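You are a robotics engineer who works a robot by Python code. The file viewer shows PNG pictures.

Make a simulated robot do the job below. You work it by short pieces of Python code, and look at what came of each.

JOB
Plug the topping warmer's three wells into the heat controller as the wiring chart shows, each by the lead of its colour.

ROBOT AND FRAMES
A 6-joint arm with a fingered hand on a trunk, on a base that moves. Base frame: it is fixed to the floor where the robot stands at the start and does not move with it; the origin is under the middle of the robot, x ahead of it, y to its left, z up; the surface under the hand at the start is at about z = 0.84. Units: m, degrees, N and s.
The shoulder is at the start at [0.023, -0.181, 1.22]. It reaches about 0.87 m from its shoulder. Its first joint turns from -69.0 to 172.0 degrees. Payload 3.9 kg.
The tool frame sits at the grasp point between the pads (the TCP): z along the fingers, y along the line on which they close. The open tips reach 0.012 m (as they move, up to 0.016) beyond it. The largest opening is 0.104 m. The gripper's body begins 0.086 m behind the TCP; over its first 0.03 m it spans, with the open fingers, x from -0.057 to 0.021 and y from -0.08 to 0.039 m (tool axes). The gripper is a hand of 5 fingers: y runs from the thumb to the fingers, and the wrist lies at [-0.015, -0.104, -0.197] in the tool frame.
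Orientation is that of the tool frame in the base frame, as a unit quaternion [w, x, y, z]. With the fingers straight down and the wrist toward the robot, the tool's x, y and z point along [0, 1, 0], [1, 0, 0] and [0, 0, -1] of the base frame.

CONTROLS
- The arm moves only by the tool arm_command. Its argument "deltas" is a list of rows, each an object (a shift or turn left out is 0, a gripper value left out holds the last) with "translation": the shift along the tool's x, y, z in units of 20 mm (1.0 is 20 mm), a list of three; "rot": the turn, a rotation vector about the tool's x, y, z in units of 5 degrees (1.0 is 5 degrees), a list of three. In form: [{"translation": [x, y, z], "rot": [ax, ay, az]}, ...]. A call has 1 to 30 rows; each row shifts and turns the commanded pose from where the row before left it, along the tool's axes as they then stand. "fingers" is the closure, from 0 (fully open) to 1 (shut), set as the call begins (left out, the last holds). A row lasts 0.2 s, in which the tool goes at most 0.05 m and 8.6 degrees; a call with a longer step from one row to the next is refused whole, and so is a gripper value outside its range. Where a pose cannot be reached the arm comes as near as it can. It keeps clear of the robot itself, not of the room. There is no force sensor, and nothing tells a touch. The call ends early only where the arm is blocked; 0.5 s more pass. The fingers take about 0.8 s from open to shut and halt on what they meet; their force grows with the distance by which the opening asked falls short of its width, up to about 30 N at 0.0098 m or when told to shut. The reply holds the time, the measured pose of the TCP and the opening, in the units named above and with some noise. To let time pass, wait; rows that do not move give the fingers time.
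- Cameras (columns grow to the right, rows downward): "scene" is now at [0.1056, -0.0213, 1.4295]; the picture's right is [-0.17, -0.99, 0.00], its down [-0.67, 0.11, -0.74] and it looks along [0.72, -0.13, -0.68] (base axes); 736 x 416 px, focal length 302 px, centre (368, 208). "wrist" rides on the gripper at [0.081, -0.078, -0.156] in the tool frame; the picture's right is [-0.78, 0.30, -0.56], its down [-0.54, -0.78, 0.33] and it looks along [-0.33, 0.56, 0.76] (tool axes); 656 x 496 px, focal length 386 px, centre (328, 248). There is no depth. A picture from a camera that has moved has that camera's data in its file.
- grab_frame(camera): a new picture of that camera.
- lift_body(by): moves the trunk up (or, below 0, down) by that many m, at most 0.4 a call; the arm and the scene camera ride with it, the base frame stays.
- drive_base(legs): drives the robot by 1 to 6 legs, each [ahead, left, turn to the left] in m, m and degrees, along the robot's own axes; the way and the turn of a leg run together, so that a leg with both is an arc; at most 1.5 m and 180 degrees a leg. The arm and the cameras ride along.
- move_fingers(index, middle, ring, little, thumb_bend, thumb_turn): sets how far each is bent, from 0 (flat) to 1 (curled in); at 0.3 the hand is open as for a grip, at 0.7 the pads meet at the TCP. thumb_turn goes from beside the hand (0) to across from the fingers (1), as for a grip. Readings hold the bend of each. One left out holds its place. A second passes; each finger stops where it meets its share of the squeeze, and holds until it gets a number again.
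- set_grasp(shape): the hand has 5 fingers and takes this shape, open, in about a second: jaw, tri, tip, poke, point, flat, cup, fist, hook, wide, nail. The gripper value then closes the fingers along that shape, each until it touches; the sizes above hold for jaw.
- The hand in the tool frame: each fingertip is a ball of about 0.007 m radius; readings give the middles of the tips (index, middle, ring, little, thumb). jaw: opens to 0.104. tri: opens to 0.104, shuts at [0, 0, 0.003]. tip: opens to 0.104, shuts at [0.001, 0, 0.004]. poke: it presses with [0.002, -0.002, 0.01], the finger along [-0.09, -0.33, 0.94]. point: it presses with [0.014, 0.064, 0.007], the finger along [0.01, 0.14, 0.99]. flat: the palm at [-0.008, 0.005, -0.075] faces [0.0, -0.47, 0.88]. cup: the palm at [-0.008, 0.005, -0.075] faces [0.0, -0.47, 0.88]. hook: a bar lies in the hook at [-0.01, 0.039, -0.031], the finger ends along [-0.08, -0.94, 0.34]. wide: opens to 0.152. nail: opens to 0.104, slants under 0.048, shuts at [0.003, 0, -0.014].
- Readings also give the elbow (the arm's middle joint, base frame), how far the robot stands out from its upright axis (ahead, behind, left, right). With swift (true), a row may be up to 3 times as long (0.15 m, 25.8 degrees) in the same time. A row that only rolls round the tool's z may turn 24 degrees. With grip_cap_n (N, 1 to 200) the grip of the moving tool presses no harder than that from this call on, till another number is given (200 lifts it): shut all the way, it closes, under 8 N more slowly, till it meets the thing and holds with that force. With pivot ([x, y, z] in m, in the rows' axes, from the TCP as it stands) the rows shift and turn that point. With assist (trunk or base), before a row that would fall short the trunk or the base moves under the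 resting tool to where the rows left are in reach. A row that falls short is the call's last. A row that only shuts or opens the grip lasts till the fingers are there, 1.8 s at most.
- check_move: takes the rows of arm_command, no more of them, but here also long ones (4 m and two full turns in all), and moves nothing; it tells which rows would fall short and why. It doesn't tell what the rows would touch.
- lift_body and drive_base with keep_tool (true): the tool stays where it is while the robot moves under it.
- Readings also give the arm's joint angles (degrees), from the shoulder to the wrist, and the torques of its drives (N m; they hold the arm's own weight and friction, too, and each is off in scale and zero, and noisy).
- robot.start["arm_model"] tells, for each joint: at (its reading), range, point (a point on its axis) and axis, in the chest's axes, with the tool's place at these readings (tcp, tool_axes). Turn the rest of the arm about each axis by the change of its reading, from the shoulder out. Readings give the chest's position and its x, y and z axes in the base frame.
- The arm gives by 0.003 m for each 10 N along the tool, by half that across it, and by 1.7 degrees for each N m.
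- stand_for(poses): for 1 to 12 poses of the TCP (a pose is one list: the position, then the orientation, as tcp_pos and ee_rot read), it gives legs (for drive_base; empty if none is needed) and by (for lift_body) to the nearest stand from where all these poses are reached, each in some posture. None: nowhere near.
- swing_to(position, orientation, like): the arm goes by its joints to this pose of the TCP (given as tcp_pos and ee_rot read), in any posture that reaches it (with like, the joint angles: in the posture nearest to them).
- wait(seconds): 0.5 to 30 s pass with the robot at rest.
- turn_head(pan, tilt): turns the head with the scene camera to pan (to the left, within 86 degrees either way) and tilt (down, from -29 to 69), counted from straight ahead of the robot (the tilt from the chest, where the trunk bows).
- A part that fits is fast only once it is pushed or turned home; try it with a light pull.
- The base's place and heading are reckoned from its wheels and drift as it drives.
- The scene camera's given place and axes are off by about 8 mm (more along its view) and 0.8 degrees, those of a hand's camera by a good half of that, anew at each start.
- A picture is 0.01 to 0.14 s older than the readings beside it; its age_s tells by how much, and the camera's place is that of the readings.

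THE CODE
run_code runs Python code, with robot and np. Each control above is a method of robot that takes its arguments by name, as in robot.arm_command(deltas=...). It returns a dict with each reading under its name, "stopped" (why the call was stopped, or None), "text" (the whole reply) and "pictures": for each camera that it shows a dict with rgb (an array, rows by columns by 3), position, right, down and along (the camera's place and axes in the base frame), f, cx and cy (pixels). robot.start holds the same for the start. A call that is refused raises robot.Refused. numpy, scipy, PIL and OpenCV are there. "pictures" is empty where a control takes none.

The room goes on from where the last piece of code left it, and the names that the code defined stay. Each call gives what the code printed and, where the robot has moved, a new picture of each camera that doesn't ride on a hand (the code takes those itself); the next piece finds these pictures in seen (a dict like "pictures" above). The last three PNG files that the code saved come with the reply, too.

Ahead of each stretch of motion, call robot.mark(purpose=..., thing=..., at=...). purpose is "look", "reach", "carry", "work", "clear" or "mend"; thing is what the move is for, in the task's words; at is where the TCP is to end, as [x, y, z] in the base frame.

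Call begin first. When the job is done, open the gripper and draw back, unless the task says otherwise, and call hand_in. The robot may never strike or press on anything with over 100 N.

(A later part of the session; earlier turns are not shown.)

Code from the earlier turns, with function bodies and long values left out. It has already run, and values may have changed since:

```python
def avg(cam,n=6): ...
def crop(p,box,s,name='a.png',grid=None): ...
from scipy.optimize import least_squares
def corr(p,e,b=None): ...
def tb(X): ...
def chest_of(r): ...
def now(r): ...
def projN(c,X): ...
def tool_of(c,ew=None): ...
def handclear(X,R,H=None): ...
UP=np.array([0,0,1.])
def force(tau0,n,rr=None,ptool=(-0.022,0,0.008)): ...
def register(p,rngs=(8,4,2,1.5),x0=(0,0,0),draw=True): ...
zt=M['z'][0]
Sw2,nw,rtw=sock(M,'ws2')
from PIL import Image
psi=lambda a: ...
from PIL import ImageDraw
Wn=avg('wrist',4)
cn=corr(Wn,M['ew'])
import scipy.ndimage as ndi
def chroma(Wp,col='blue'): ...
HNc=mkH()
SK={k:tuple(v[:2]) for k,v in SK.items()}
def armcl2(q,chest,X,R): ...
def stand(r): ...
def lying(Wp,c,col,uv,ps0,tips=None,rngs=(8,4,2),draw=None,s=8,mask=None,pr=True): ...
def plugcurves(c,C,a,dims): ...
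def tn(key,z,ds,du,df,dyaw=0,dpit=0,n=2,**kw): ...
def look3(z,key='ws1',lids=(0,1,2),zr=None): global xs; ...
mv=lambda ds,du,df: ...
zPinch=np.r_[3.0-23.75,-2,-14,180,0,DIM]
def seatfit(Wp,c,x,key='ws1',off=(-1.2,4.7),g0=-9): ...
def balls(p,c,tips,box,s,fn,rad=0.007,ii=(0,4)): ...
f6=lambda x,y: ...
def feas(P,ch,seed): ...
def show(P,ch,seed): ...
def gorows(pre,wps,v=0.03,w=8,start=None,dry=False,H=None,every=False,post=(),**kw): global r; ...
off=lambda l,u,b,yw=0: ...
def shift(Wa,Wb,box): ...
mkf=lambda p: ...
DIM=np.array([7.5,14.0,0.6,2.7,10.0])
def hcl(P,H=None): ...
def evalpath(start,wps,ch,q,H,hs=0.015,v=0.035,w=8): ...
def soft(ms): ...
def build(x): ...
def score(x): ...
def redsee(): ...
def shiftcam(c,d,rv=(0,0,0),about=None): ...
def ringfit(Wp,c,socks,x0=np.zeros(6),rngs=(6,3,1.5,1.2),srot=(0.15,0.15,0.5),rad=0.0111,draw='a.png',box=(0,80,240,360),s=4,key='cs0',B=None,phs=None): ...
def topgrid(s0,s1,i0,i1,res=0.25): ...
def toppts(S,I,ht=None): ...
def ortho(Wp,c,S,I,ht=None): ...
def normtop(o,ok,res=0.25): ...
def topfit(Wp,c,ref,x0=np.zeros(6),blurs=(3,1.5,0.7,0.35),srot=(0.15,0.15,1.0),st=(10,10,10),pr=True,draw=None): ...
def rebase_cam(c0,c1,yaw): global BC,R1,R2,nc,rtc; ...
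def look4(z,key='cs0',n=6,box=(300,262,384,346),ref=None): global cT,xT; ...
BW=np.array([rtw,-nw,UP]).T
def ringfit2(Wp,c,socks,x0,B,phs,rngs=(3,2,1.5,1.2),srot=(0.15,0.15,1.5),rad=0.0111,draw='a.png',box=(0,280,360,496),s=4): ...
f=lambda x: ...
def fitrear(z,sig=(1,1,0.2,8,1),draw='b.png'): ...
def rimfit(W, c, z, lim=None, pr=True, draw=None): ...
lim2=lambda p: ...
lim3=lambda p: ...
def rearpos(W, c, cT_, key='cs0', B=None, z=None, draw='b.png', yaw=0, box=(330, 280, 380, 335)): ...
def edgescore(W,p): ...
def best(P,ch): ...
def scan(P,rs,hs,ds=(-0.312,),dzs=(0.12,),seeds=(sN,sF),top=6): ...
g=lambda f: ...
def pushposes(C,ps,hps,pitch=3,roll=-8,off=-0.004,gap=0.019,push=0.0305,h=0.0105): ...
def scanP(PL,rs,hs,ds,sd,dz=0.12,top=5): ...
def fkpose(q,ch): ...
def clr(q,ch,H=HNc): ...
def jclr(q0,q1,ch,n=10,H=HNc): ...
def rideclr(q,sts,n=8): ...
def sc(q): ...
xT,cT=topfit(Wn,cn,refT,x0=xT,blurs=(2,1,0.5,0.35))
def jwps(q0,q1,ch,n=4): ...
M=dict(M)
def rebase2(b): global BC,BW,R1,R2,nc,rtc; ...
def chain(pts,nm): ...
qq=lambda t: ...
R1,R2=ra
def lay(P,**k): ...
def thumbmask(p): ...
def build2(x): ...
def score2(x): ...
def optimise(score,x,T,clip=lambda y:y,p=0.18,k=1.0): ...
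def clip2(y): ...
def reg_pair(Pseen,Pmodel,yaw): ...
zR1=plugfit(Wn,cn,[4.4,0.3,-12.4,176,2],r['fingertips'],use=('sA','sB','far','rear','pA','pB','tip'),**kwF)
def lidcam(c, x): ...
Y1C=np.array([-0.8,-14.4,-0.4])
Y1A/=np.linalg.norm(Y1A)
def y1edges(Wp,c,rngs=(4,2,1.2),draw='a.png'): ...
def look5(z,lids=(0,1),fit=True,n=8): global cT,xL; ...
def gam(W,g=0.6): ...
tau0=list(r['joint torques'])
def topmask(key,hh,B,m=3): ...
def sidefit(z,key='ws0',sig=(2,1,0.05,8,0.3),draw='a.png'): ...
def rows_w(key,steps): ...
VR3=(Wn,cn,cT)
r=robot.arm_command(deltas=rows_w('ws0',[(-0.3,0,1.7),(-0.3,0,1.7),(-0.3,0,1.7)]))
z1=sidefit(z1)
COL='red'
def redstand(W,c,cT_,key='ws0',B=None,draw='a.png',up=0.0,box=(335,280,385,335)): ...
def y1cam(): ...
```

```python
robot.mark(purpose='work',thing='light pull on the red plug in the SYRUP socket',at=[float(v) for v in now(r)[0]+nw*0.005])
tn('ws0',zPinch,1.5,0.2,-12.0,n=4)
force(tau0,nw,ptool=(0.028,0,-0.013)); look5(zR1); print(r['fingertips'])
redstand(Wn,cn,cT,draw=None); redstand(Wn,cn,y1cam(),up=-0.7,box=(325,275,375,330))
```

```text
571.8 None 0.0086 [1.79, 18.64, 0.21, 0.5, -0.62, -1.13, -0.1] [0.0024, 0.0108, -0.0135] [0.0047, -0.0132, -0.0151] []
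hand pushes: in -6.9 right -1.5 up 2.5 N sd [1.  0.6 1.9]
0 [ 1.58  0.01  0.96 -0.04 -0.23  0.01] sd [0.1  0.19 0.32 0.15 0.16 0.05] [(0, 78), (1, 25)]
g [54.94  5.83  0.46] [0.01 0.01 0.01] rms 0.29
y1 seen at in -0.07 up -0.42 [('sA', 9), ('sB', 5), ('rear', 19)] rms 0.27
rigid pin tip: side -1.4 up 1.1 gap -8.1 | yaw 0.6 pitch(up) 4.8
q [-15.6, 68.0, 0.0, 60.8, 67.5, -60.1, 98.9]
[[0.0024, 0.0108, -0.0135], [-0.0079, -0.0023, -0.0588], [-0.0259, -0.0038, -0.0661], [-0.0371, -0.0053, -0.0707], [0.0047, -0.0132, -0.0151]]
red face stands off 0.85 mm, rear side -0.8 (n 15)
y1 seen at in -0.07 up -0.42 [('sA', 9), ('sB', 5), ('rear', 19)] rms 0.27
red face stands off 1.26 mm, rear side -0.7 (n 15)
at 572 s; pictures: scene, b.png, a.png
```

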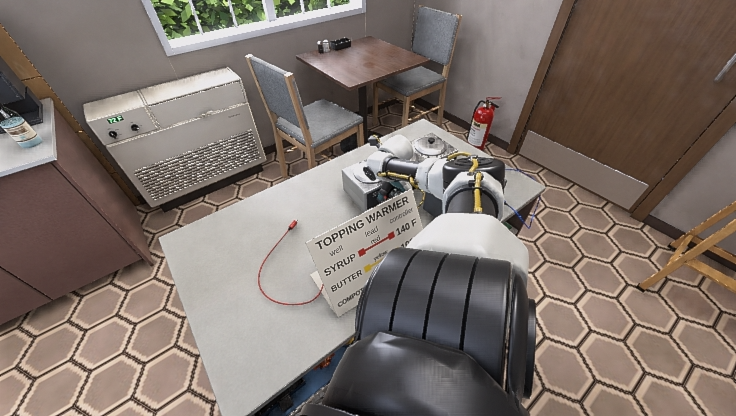

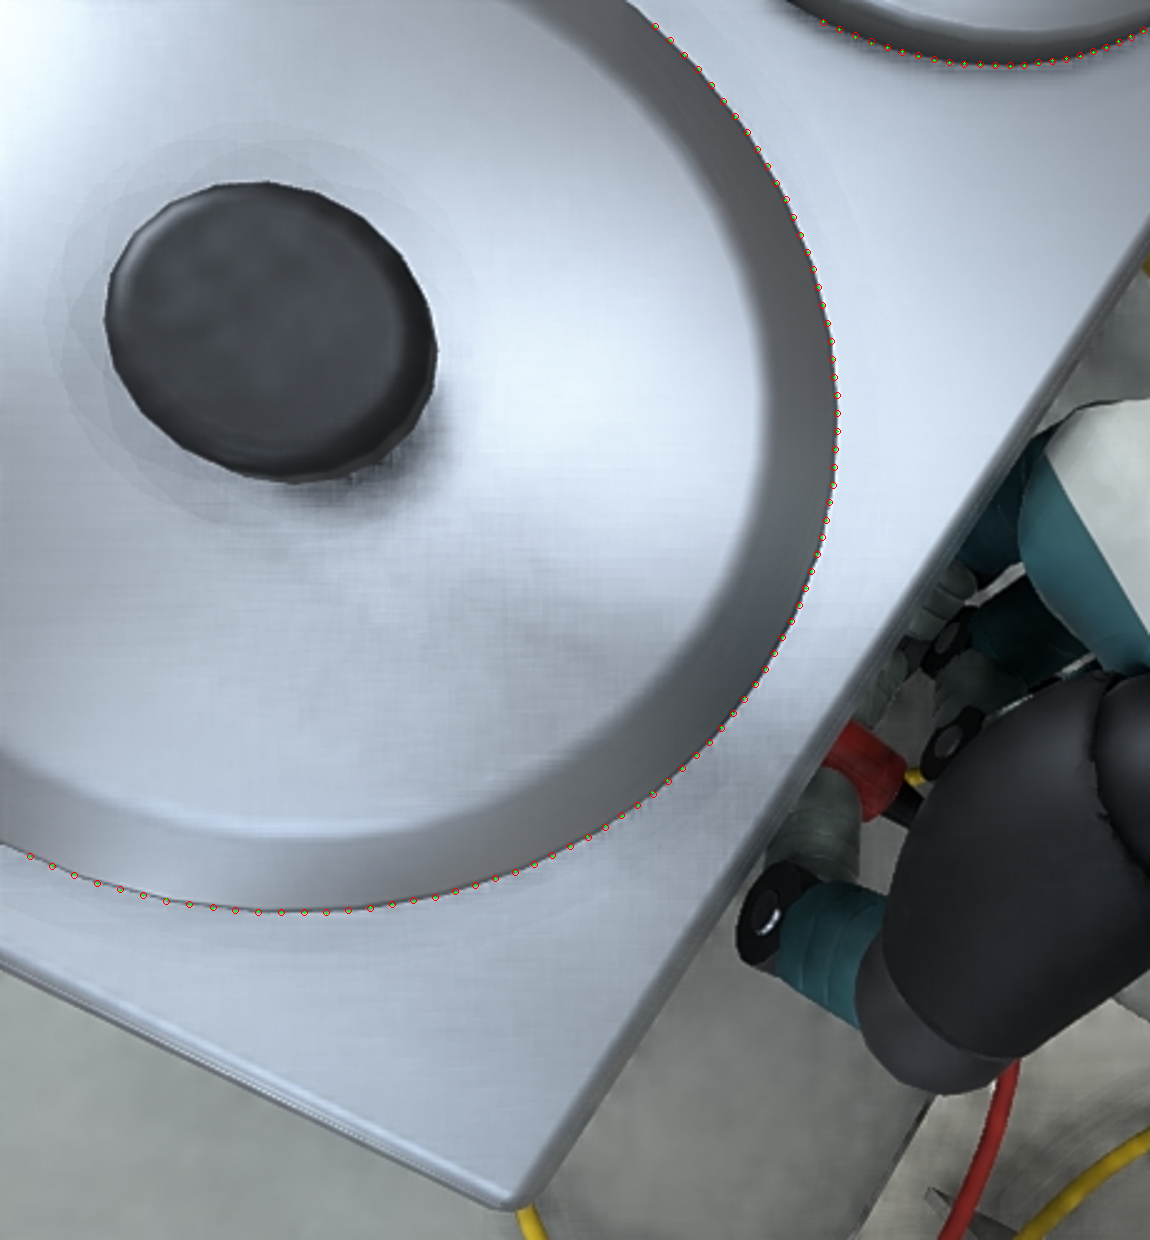

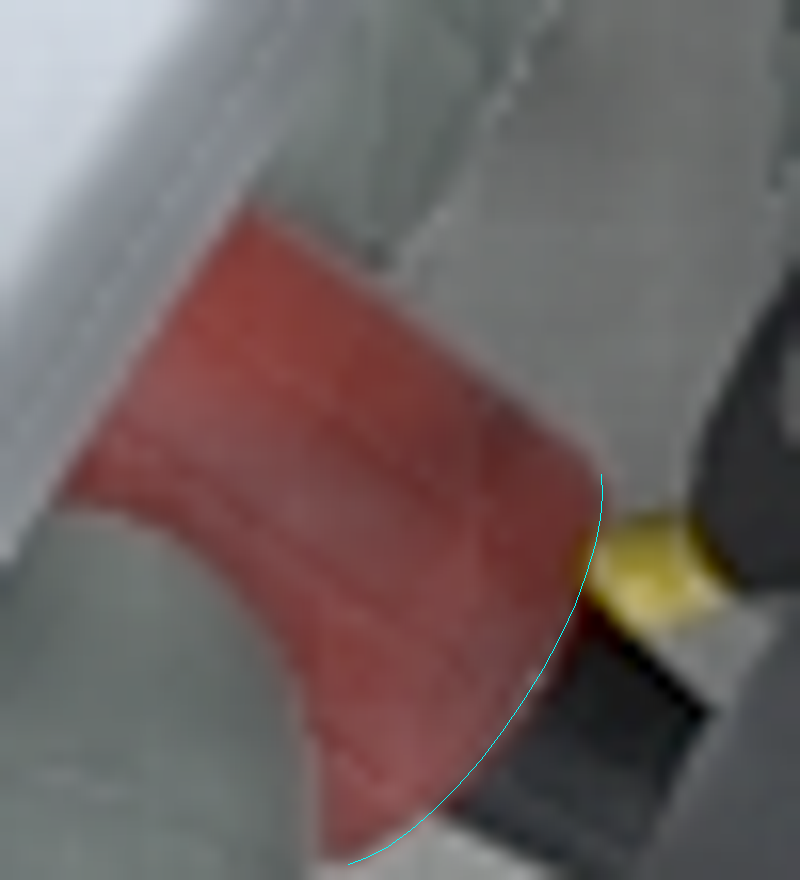

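```python
tn('ws0',zPinch,0.3,-1.2,6.0,n=2)
force(tau0,nw,ptool=(0.028,0,-0.013)); look5(zR1)
redstand(Wn,cn,cT,draw=None); redstand(Wn,cn,y1cam(),up=-0.7,box=(325,275,375,330))
```

```text
572.7 None 0.0085 [7.1, 22.45, 0.09, 2.2, -1.6, 1.75, -0.24] [0.0086, 0.0114, -0.0137] [0.0047, -0.0132, -0.0151] []
hand pushes: in 4.2 right -2.7 up 7.7 N sd [0.9 0.6 1.8]
0 [ 0.75 -0.47 -0.44 -0.01 -0.11 -0.32] sd [0.09 0.2  0.31 0.15 0.15 0.06] [(0, 76), (1, 22)]
g [54.94  5.83  0.46] [0.01 0.01 0.01] rms 0.3
y1 seen at in -0.04 up -0.82 [('sA', 9), ('sB', 5), ('rear', 19)] rms 0.30
rigid pin tip: side 1.3 up -1.2 gap -7.0 | yaw -0.3 pitch(up) 4.5
q [-10.9, 65.6, 0.0, 57.4, 64.7, -62.4, 96.9]
red face stands off 7.08 mm, rear side -3.2 (n 0)
y1 seen at in -0.04 up -0.82 [('sA', 9), ('sB', 5), ('rear', 19)] rms 0.30
red face stands off 7.86 mm, rear side -3.2 (n 0)
at 573 s; pictures: scene, b.png, a.png
```

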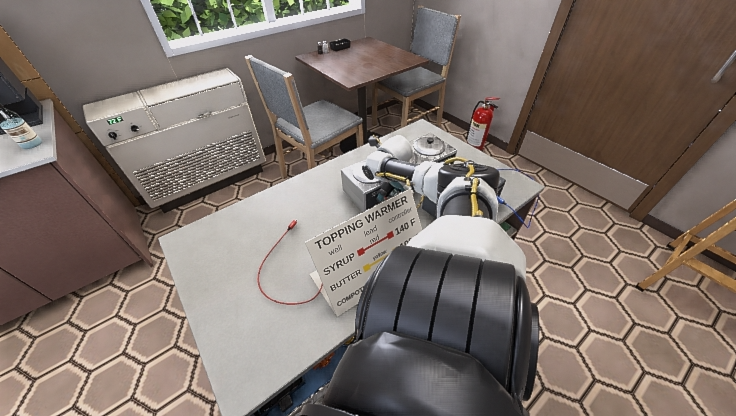

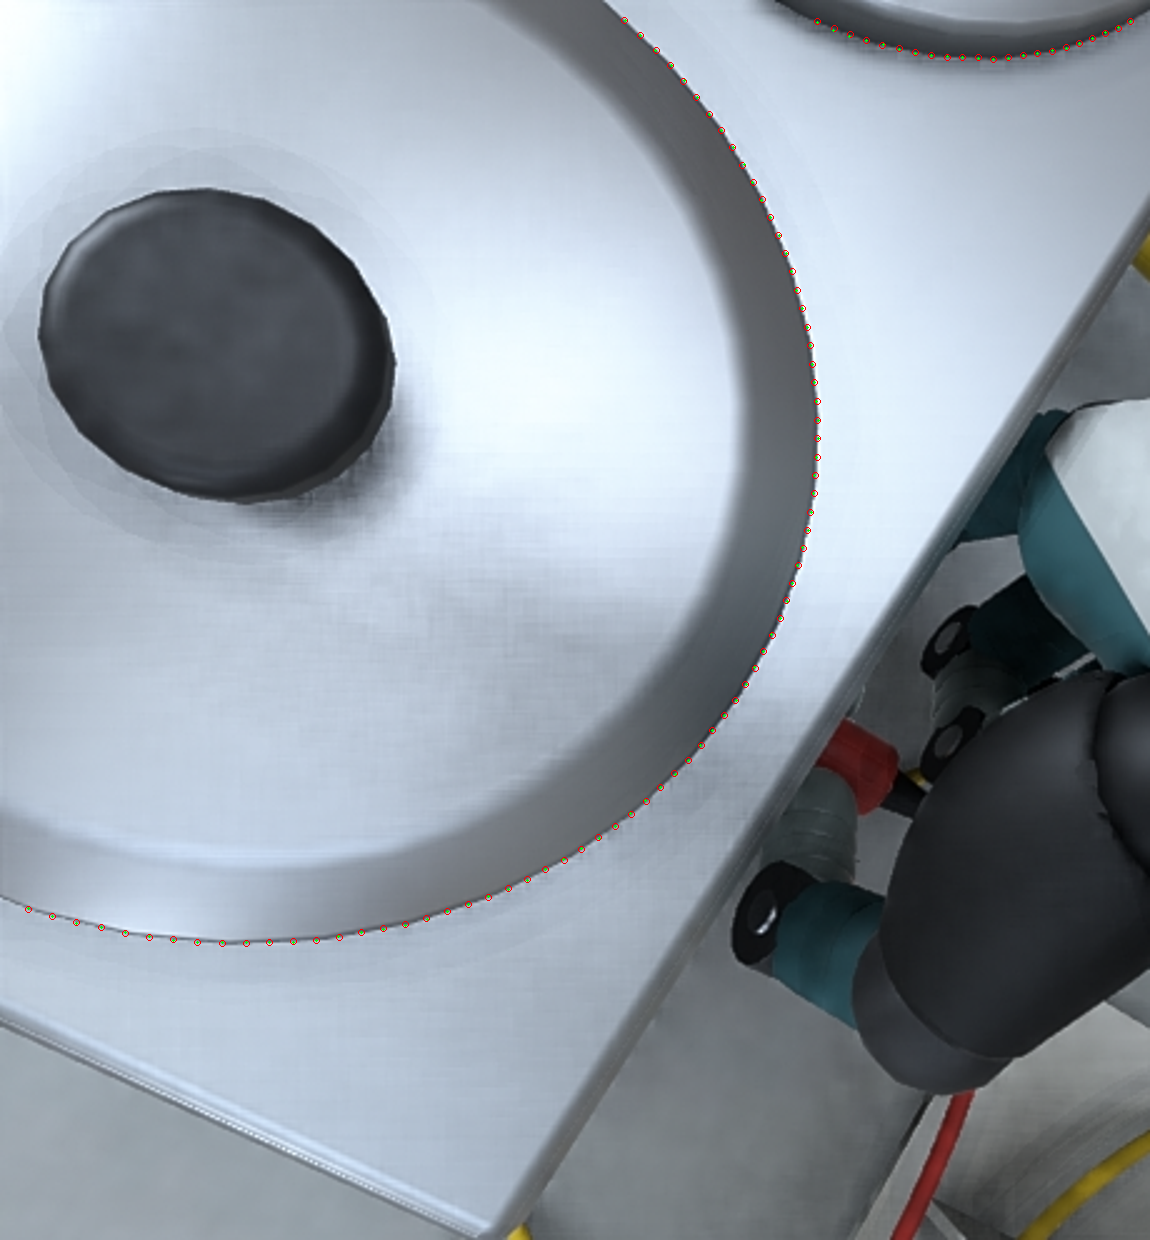

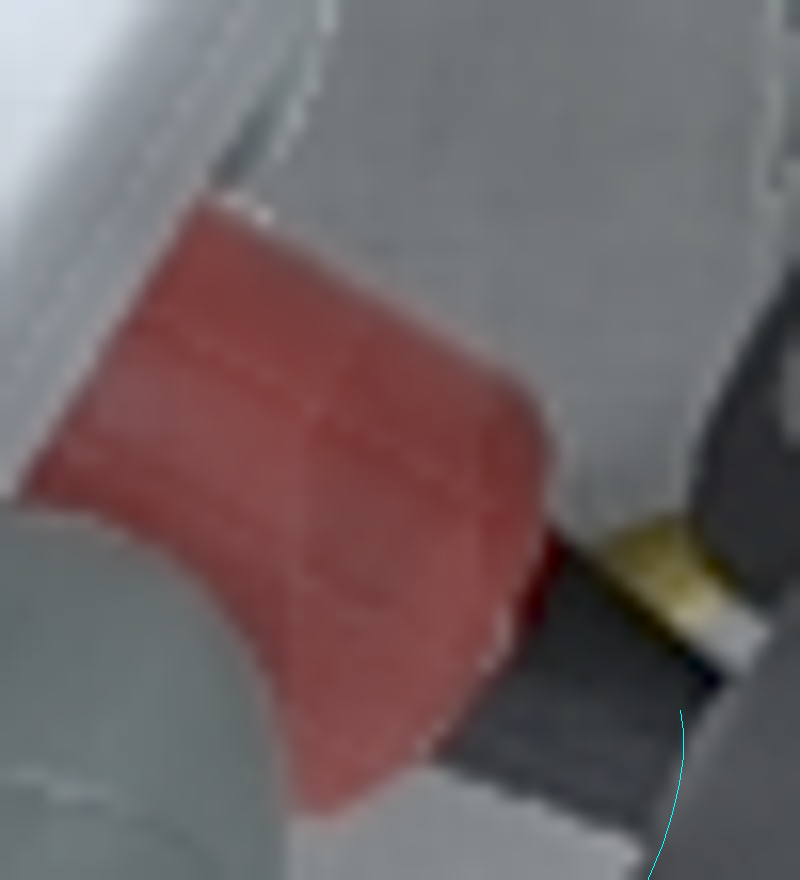

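```python
def edgescore(W,p):
    ch=W.get('_ch'+COL)
    if ch is None: ch=W['_ch'+COL]=chroma(W,COL)
    t=np.gradient(p,axis=0); t/=np.linalg.norm(t,axis=1)[:,None]; n_=np.c_[-t[:,1],t[:,0]]
    f=lambda q:ndi.map_coordinates(ch,(q-0.5).T[::-1],order=1); return abs(np.sum(f(p+n_)-f(p-n_)))
look5(zR1); redstand(Wn,cn,cT,draw=None); redstand(Wn,cn,y1cam(),up=-0.7,box=(325,275,375,330))
```

```text
0 [ 0.74 -0.47 -0.45 -0.01 -0.11 -0.32] sd [0.09 0.2  0.31 0.15 0.14 0.06] [(0, 76), (1, 22)]
g [54.94  5.83  0.46] [0.01 0.01 0.01] rms 0.3
y1 seen at in -0.03 up -0.81 [('sA', 9), ('sB', 5), ('rear', 19)] rms 0.31
rigid pin tip: side 1.3 up -1.2 gap -7.0 | yaw -0.3 pitch(up) 4.5
q [-10.9, 65.6, 0.0, 57.4, 64.7, -62.4, 96.9]
red face stands off -0.48 mm, rear side 1.3 (n 17)
y1 seen at in -0.03 up -0.81 [('sA', 9), ('sB', 5), ('rear', 19)] rms 0.31
red face stands off 0.12 mm, rear side 1.4 (n 17)
at 573 s; pictures: b.png, a.png
```

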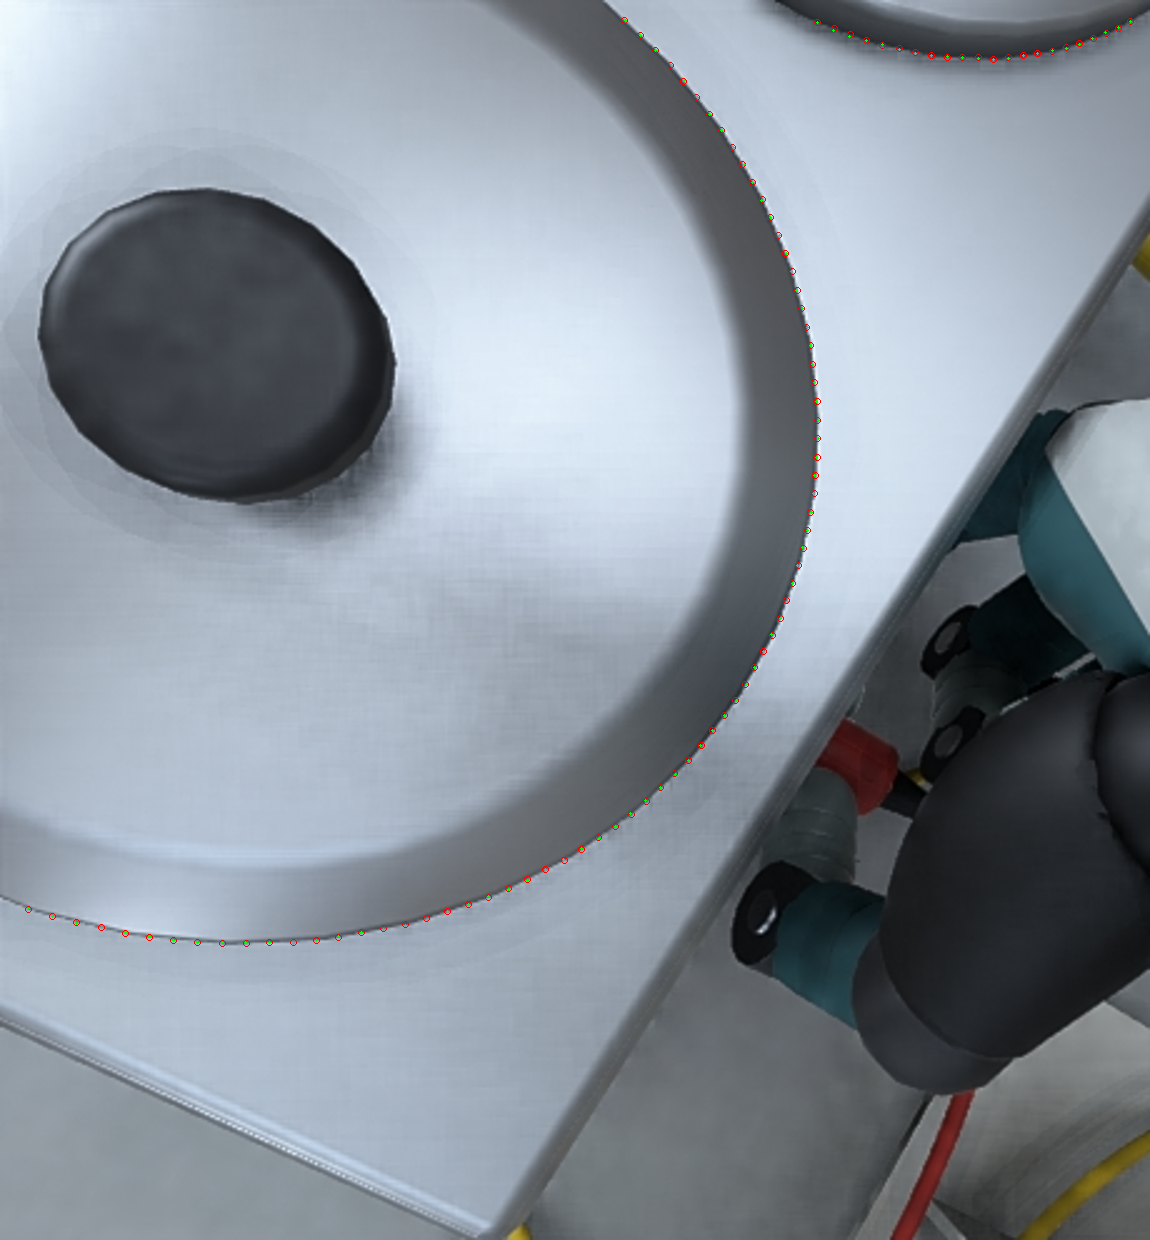

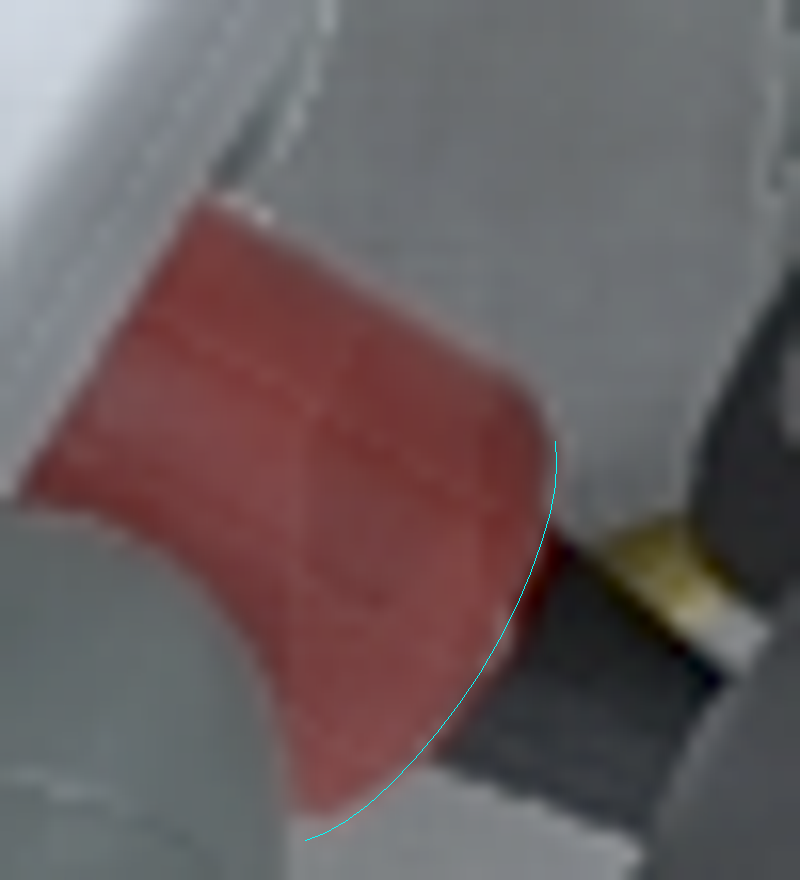

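```python
import inspect
import dis, types
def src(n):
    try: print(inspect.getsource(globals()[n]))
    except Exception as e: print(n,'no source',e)
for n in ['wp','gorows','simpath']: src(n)
```

```text
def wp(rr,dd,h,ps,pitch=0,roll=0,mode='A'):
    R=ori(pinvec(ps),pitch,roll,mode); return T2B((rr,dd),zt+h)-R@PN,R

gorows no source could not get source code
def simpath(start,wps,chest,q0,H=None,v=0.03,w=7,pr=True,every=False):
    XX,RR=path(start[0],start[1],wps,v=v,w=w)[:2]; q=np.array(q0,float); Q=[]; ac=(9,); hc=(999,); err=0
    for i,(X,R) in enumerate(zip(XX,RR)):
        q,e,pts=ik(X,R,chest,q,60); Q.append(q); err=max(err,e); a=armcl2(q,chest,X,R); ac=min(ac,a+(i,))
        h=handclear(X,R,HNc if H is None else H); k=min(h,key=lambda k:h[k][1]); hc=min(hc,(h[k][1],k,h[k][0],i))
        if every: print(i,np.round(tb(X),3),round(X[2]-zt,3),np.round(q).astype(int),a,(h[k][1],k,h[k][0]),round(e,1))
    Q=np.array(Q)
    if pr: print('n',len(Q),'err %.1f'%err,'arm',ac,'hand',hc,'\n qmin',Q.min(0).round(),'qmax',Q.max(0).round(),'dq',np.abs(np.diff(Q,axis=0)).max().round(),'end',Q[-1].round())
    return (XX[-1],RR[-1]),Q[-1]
at 573 s; pictures: none, as the robot has not moved
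```

```python
from PIL import Image
ps=robot.grab_frame(camera='scene'); pw=robot.grab_frame(camera='wrist')
print(ps.keys())
def getpic(p,name):
    return p['pictures'][name] if 'pictures' in p else p
S=getpic(ps,'scene'); Wp=getpic(pw,'wrist')
Image.fromarray(S['rgb']).resize((1472,832),Image.LANCZOS).save('s.png')
Image.fromarray(Wp['rgb']).resize((1312,992),Image.LANCZOS).save('w.png')
print(stand(r)); print(now(r))
```

```text
dict_keys(['stopped', 'text', 'taken', 'pictures'])
(np.float64(-0.467), np.float64(-0.316), np.float64(30.4))
(array([ 0.7011, -0.1669,  0.8664]), array([[-0.9342,  0.2528, -0.2518],
       [ 0.3401,  0.8441, -0.4145],
       [ 0.1078, -0.4729, -0.8745]]))
at 573 s; pictures: s.png, w.png
```

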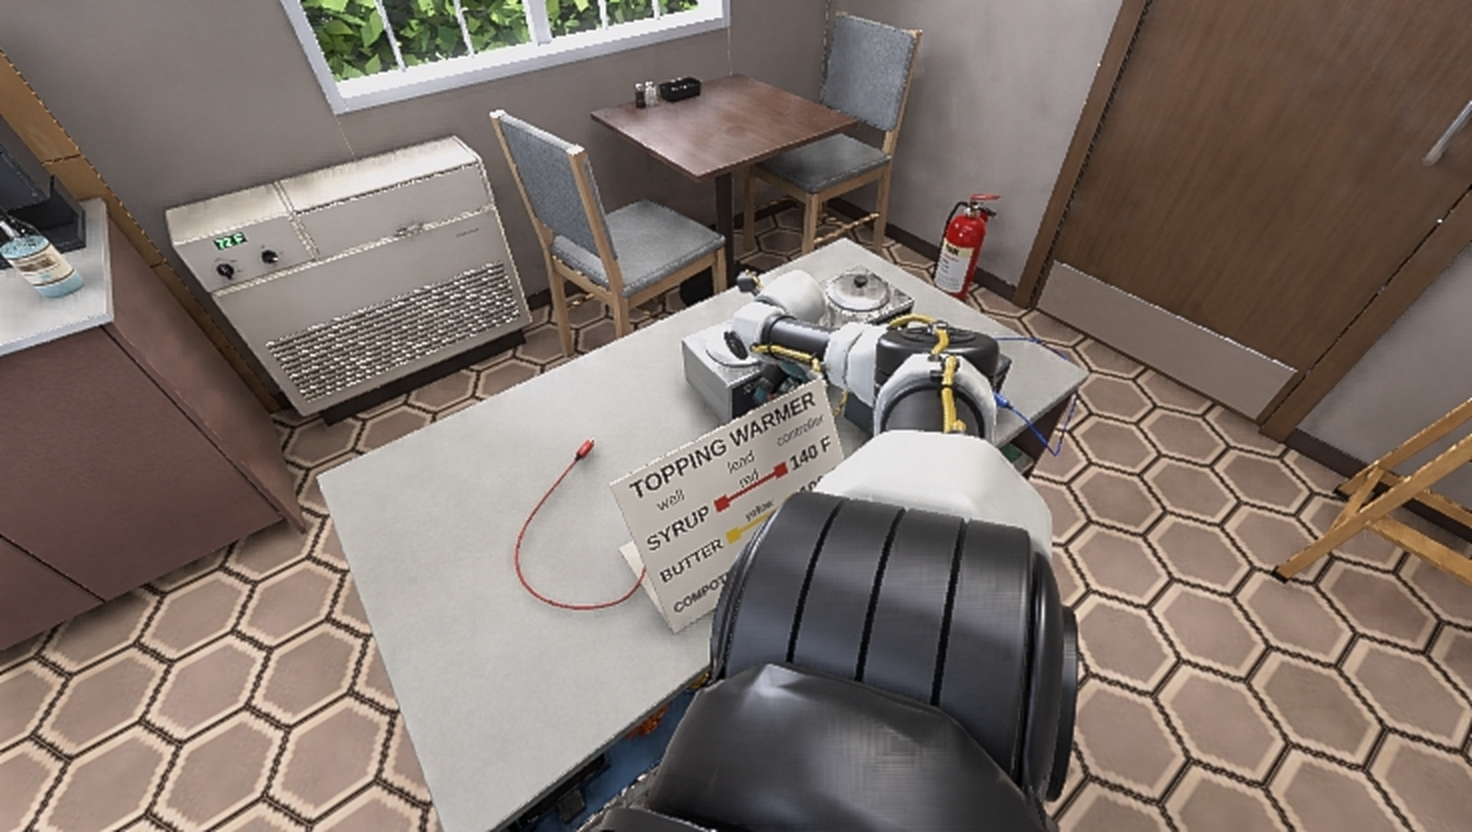

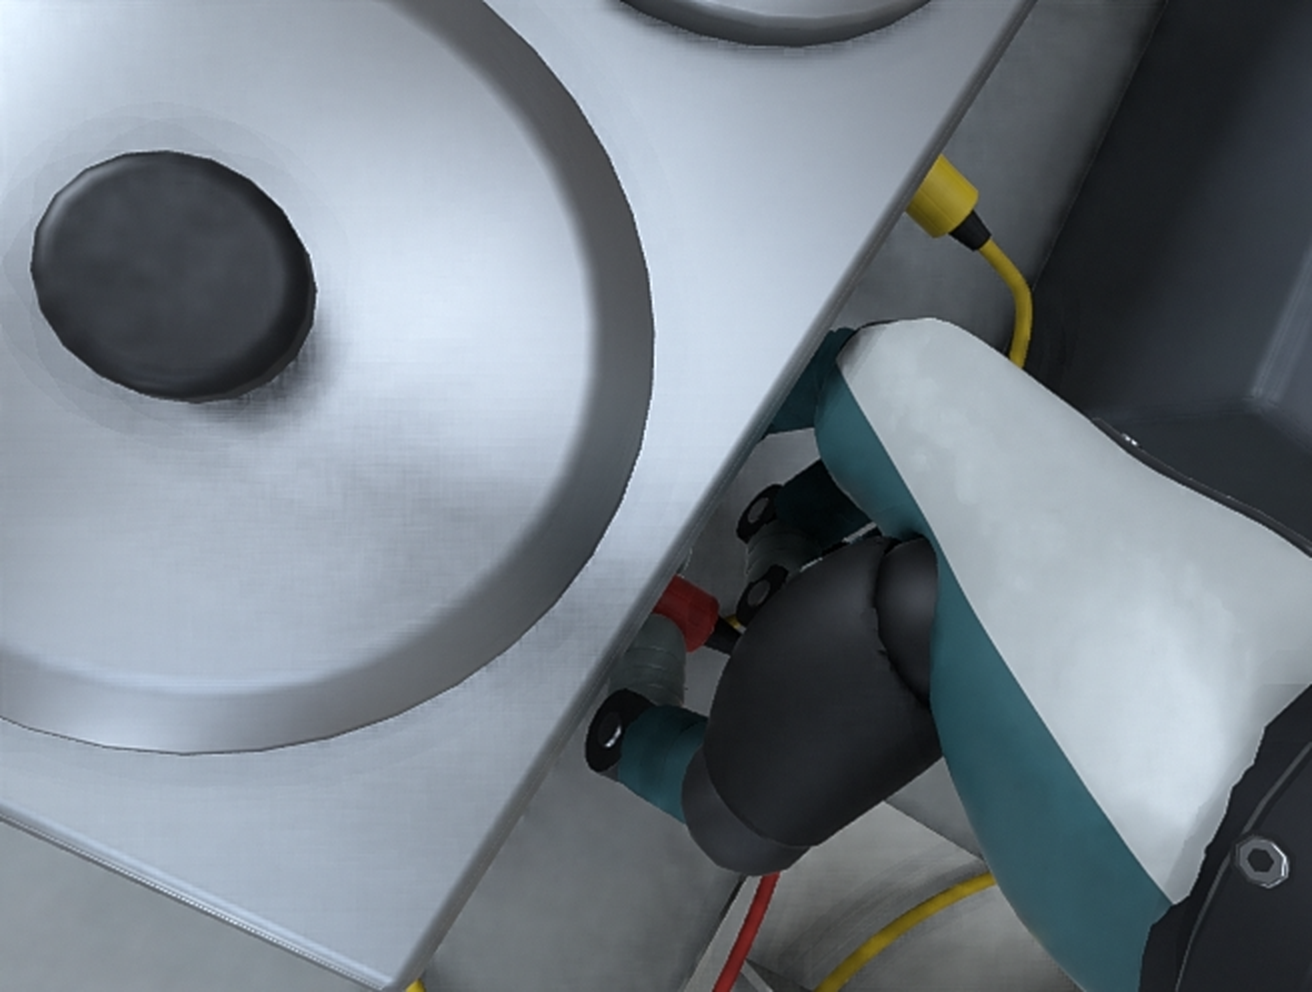

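```python
X0,R0=now(r)
robot.mark(purpose='clear',thing='red plug in the SYRUP well',at=list(map(float,X0-0.028*R0[:,2])))
r=robot.arm_command(deltas=[{}]*3,fingers=0.74,grip_cap_n=12)
print(r['stopped'],r['opening'],r['fingertips'][0],r['fingertips'][4],r['joint angles'],r['joint torques'])
print(np.round(tb(now(r)[0]),4),now(r)[0][2]-zt)
look5(zR1)
try: print(redstand(Wn,cn,y1cam(),up=-0.7))
except Exception as e: print(e)
```

```text
None 0.0273 [0.0017, 0.0209, -0.0132] [0.0028, -0.0224, -0.0149] [-10.6, 65.8, 0.0, 57.5, 64.5, -62.2, 96.2] [3.72, 18.47, 0.2, 0.62, -1.04, 0.08, 0.03]
[0.0457 0.2619] 0.026867361188692263
0 [ 1.49 -0.73  1.24 -0.06 -0.3  -0.05] sd [0.11 0.18 0.29 0.16 0.15 0.04] [(0, 81), (1, 29)]
g [54.94  5.83  0.46] [0.01 0.01 0.01] rms 0.28
y1 seen at in -0.11 up -0.84 [('sA', 8), ('sB', 3), ('rear', 19)] rms 0.30
rigid pin tip: side -0.9 up 0.9 gap -10.8 | yaw 0.5 pitch(up) 4.7
q [-10.6, 65.8, 0.0, 57.5, 64.5, -62.2, 96.2]
y1 seen at in -0.11 up -0.84 [('sA', 8), ('sB', 3), ('rear', 19)] rms 0.30
red face stands off 0.76 mm, rear side 0.5 (n 11)
[0.7586 0.4549]
at 574 s; pictures: scene, b.png, a.png
```

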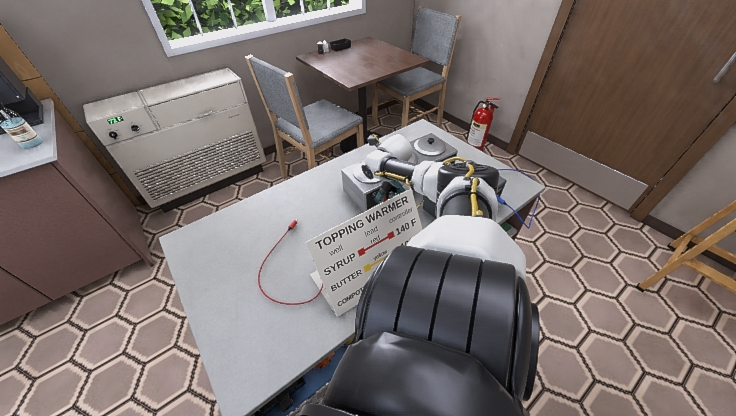

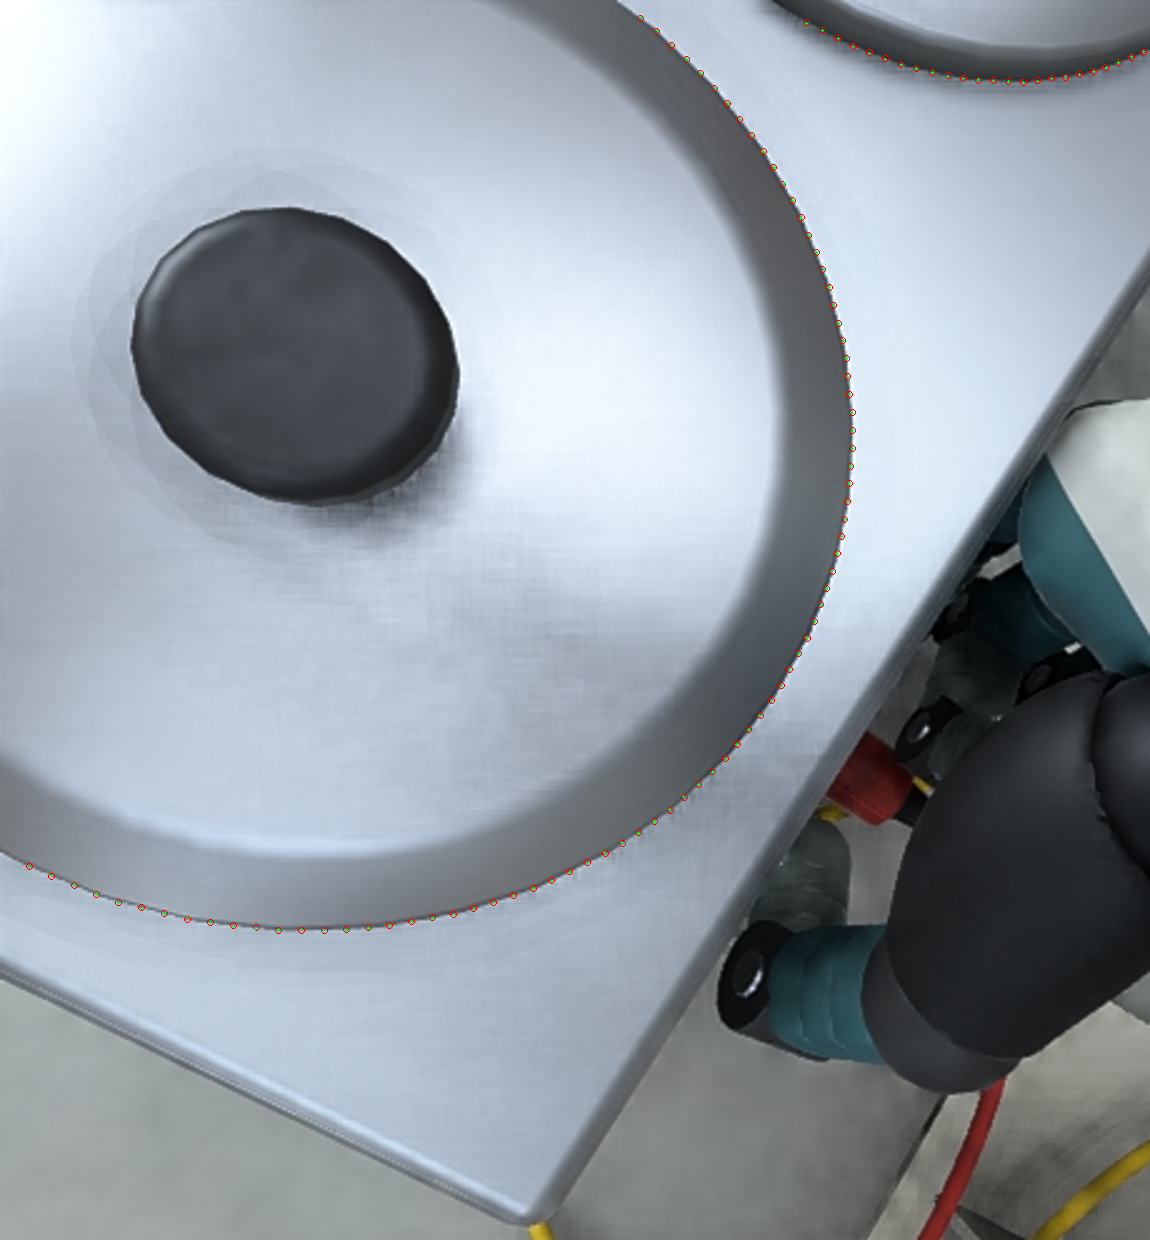

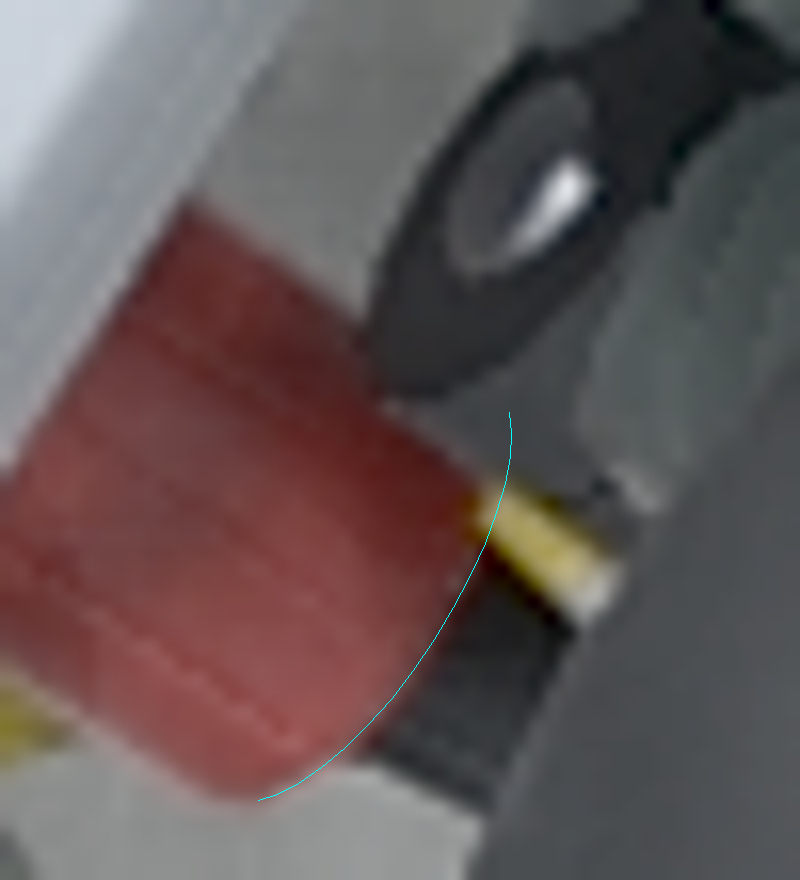

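```python
def standoff(W,cT_,key,col,B,up=0.0,draw=None,dirv=(0.87,0.5)):
    S,n=SK[key]; ch=ndi.gaussian_filter(chroma(W,col),0.4)
    cur=lambda x:plugcurves(cT_,S+n*(0.014+x[0]/1000)+B[:,0]*x[1]/1000+UP*up/1000,-n,DIM)['rear'][1:-1]
    x=np.array([0.,0.])
    for it in range(4):
        p=projN(cT_,cur(x)); t=np.gradient(p,axis=0); t/=np.linalg.norm(t,axis=1)[:,None]; n_=np.c_[-t[:,1],t[:,0]]; n_*=np.sign(n_@np.array(dirv))[:,None]
        ss=np.arange(-4,4.01,0.0625); Q=[]; ok=[]
        for pi,ni in zip(p,n_):
            v=ndi.map_coordinates(ch,(pi+ss[:,None]*ni-0.5).T[::-1],order=1); hi,lo=v[:16].mean(),v[-16:].mean(); j=np.where(v<(hi+lo)/2)[0]
            ok.append(hi-lo>12 and len(j)>0); Q.append(pi+ss[j[0] if len(j) else 0]*ni)
        Q=np.array(Q); ok=np.array(ok); x=least_squares(lambda x:((projN(cT_,cur(x))-Q)*n_).sum(1)[ok]/0.4,x+1e-3,loss='soft_l1').x
    if draw:
        u=p.mean(0).astype(int); box=(u[0]-40,u[1]-35,u[0]+25,u[1]+25)
        s=14; I_=Image.fromarray((255*(W['rgb']/255.)**0.55).astype(np.uint8)).crop(box).resize(((box[2]-box[0])*s,(box[3]-box[1])*s),Image.BICUBIC); d=ImageDraw.Draw(I_)
        for xx,cc in ((x,'cyan'),(np.array([0,x[1]]),'white')):
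            C_=plugcurves(cT_,S+n*(0.014+xx[0]/1000)+B[:,0]*xx[1]/1000+UP*up/1000,-n,DIM)
            for k in ('rear','sA','sB'): d.line([tuple(v) for v in (projN(cT_,C_[k])-np.array(box[:2]))*s],fill=cc)
        for a,b in (Q[ok]-np.array(box[:2]))*s: d.ellipse((a-3,b-3,a+3,b+3),outline='green')
        I_.save(draw)
    return np.round(x,2),int(ok.sum())
look5(zR1,n=12)
print(Y1C,Y1A,DIM)
for up in (0,-0.8):
    print(up,'red',standoff(Wn,cT,'ws0','red',BW,up,'a.png'),'yellow',standoff(Wn,cT,'ws1','yellow',BW,up,'b.png'))
print('cam rel ws0',BW.T@(cT['position']-SK['ws0'][0])*1000)
```

```text
0 [ 1.49 -0.71  1.2  -0.05 -0.28 -0.04] sd [0.11 0.18 0.29 0.15 0.15 0.04] [(0, 81), (1, 29)]
g [54.94  5.83  0.46] [0.01 0.01 0.01] rms 0.29
y1 seen at in -0.12 up -0.78 [('sA', 8), ('sB', 4), ('rear', 19)] rms 0.31
rigid pin tip: side -0.9 up 0.9 gap -10.8 | yaw 0.5 pitch(up) 4.7
q [-10.6, 65.8, 0.0, 57.5, 64.5, -62.2, 96.2]
[ -0.8 -14.4  -0.4] [0.0348 0.9984 0.0436] [ 7.5 14.   0.6  2.7 10. ]
0 red (array([0.29, 0.57]), 12) yellow (array([-0.04, -1.99]), 17)
-0.8 red (array([0.63, 0.58]), 12) yellow (array([ 0.32, -1.33]), 17)
cam rel ws0 [ -5.4516  42.0269 170.5412]
at 574 s; pictures: a.png, b.png
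```

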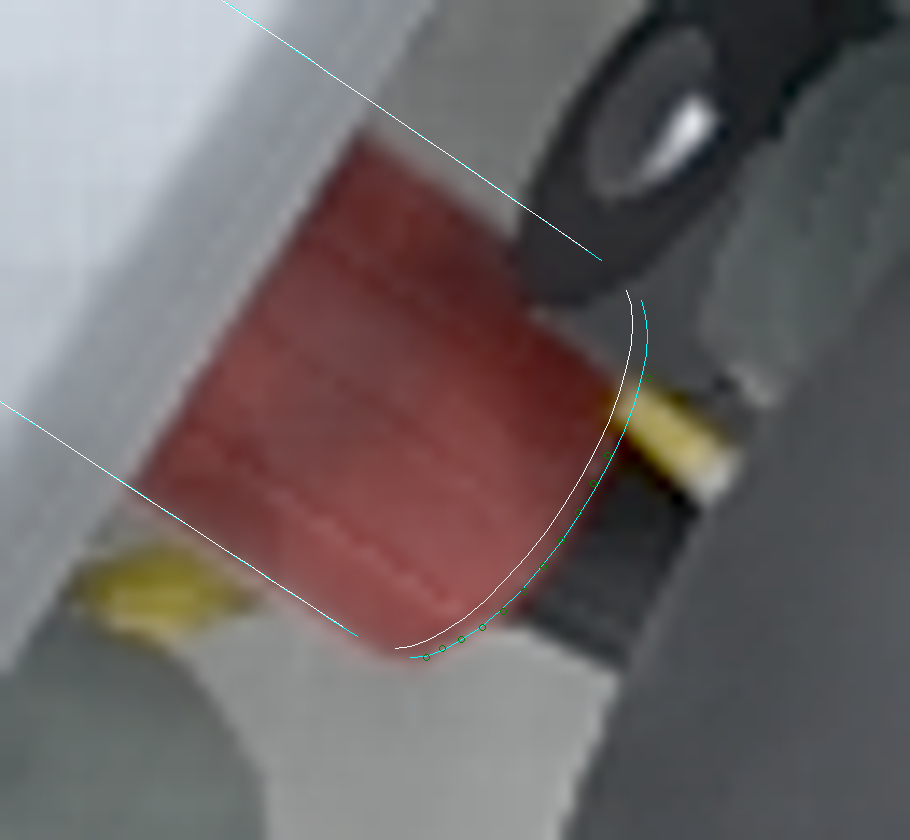

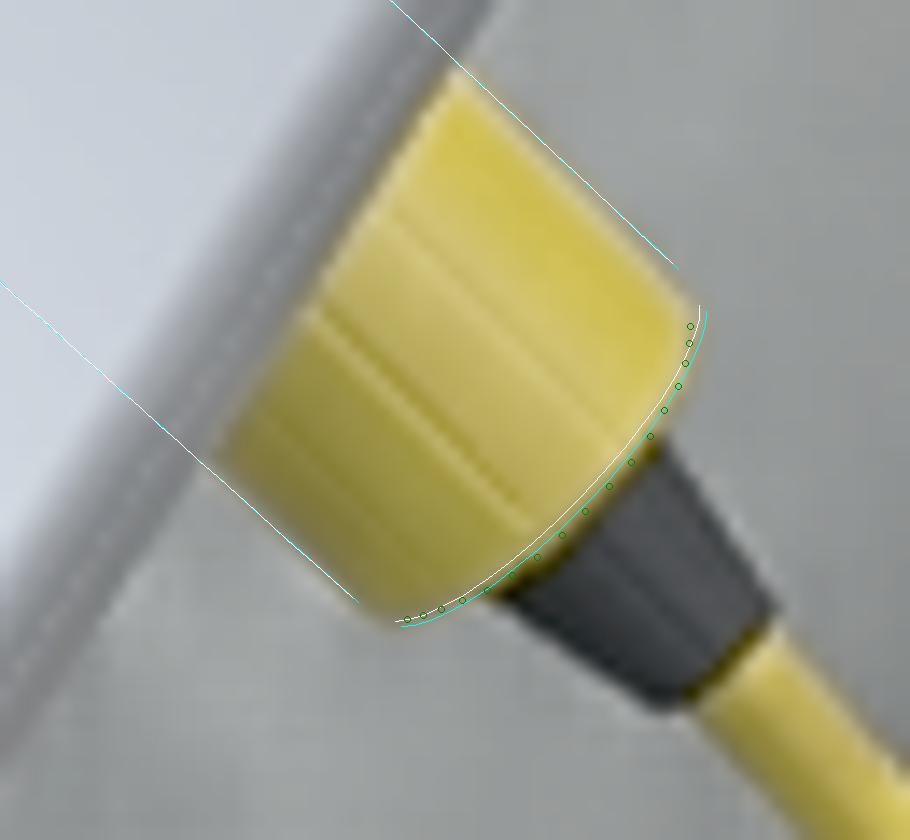

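```python
Ps=avg('scene',8)
b=register(Ps)
cs_=corr(Ps,M['es'],b)
u=projN(cs_,R2[0][None])[0]; print(u, tb(R2[0]), psi(R2[1]))
try:
    out=lying(Ps,cs_,'red',u,57,rngs=(4,2,1),draw='a.png',s=20); print(out)
except Exception as e: print('ERR',e)
crop(Ps,(245,205,335,315),10,'b.png')
```

```text
offset [-3.37  9.83  0.03 -0.18  0.03 -0.03] inliers 159/239 med 0.25
[293.0994 227.4748] [-0.2163  0.3754] 57.25495597048004
red tb [-0.2148  0.3781] psi 167.0 n 1 rms 0.00
(array([ 0.5107, -0.3828,  0.8496]), array([ 0.9983, -0.0584,  0.    ]))
at 574 s; pictures: s.png, a.png, b.png
```

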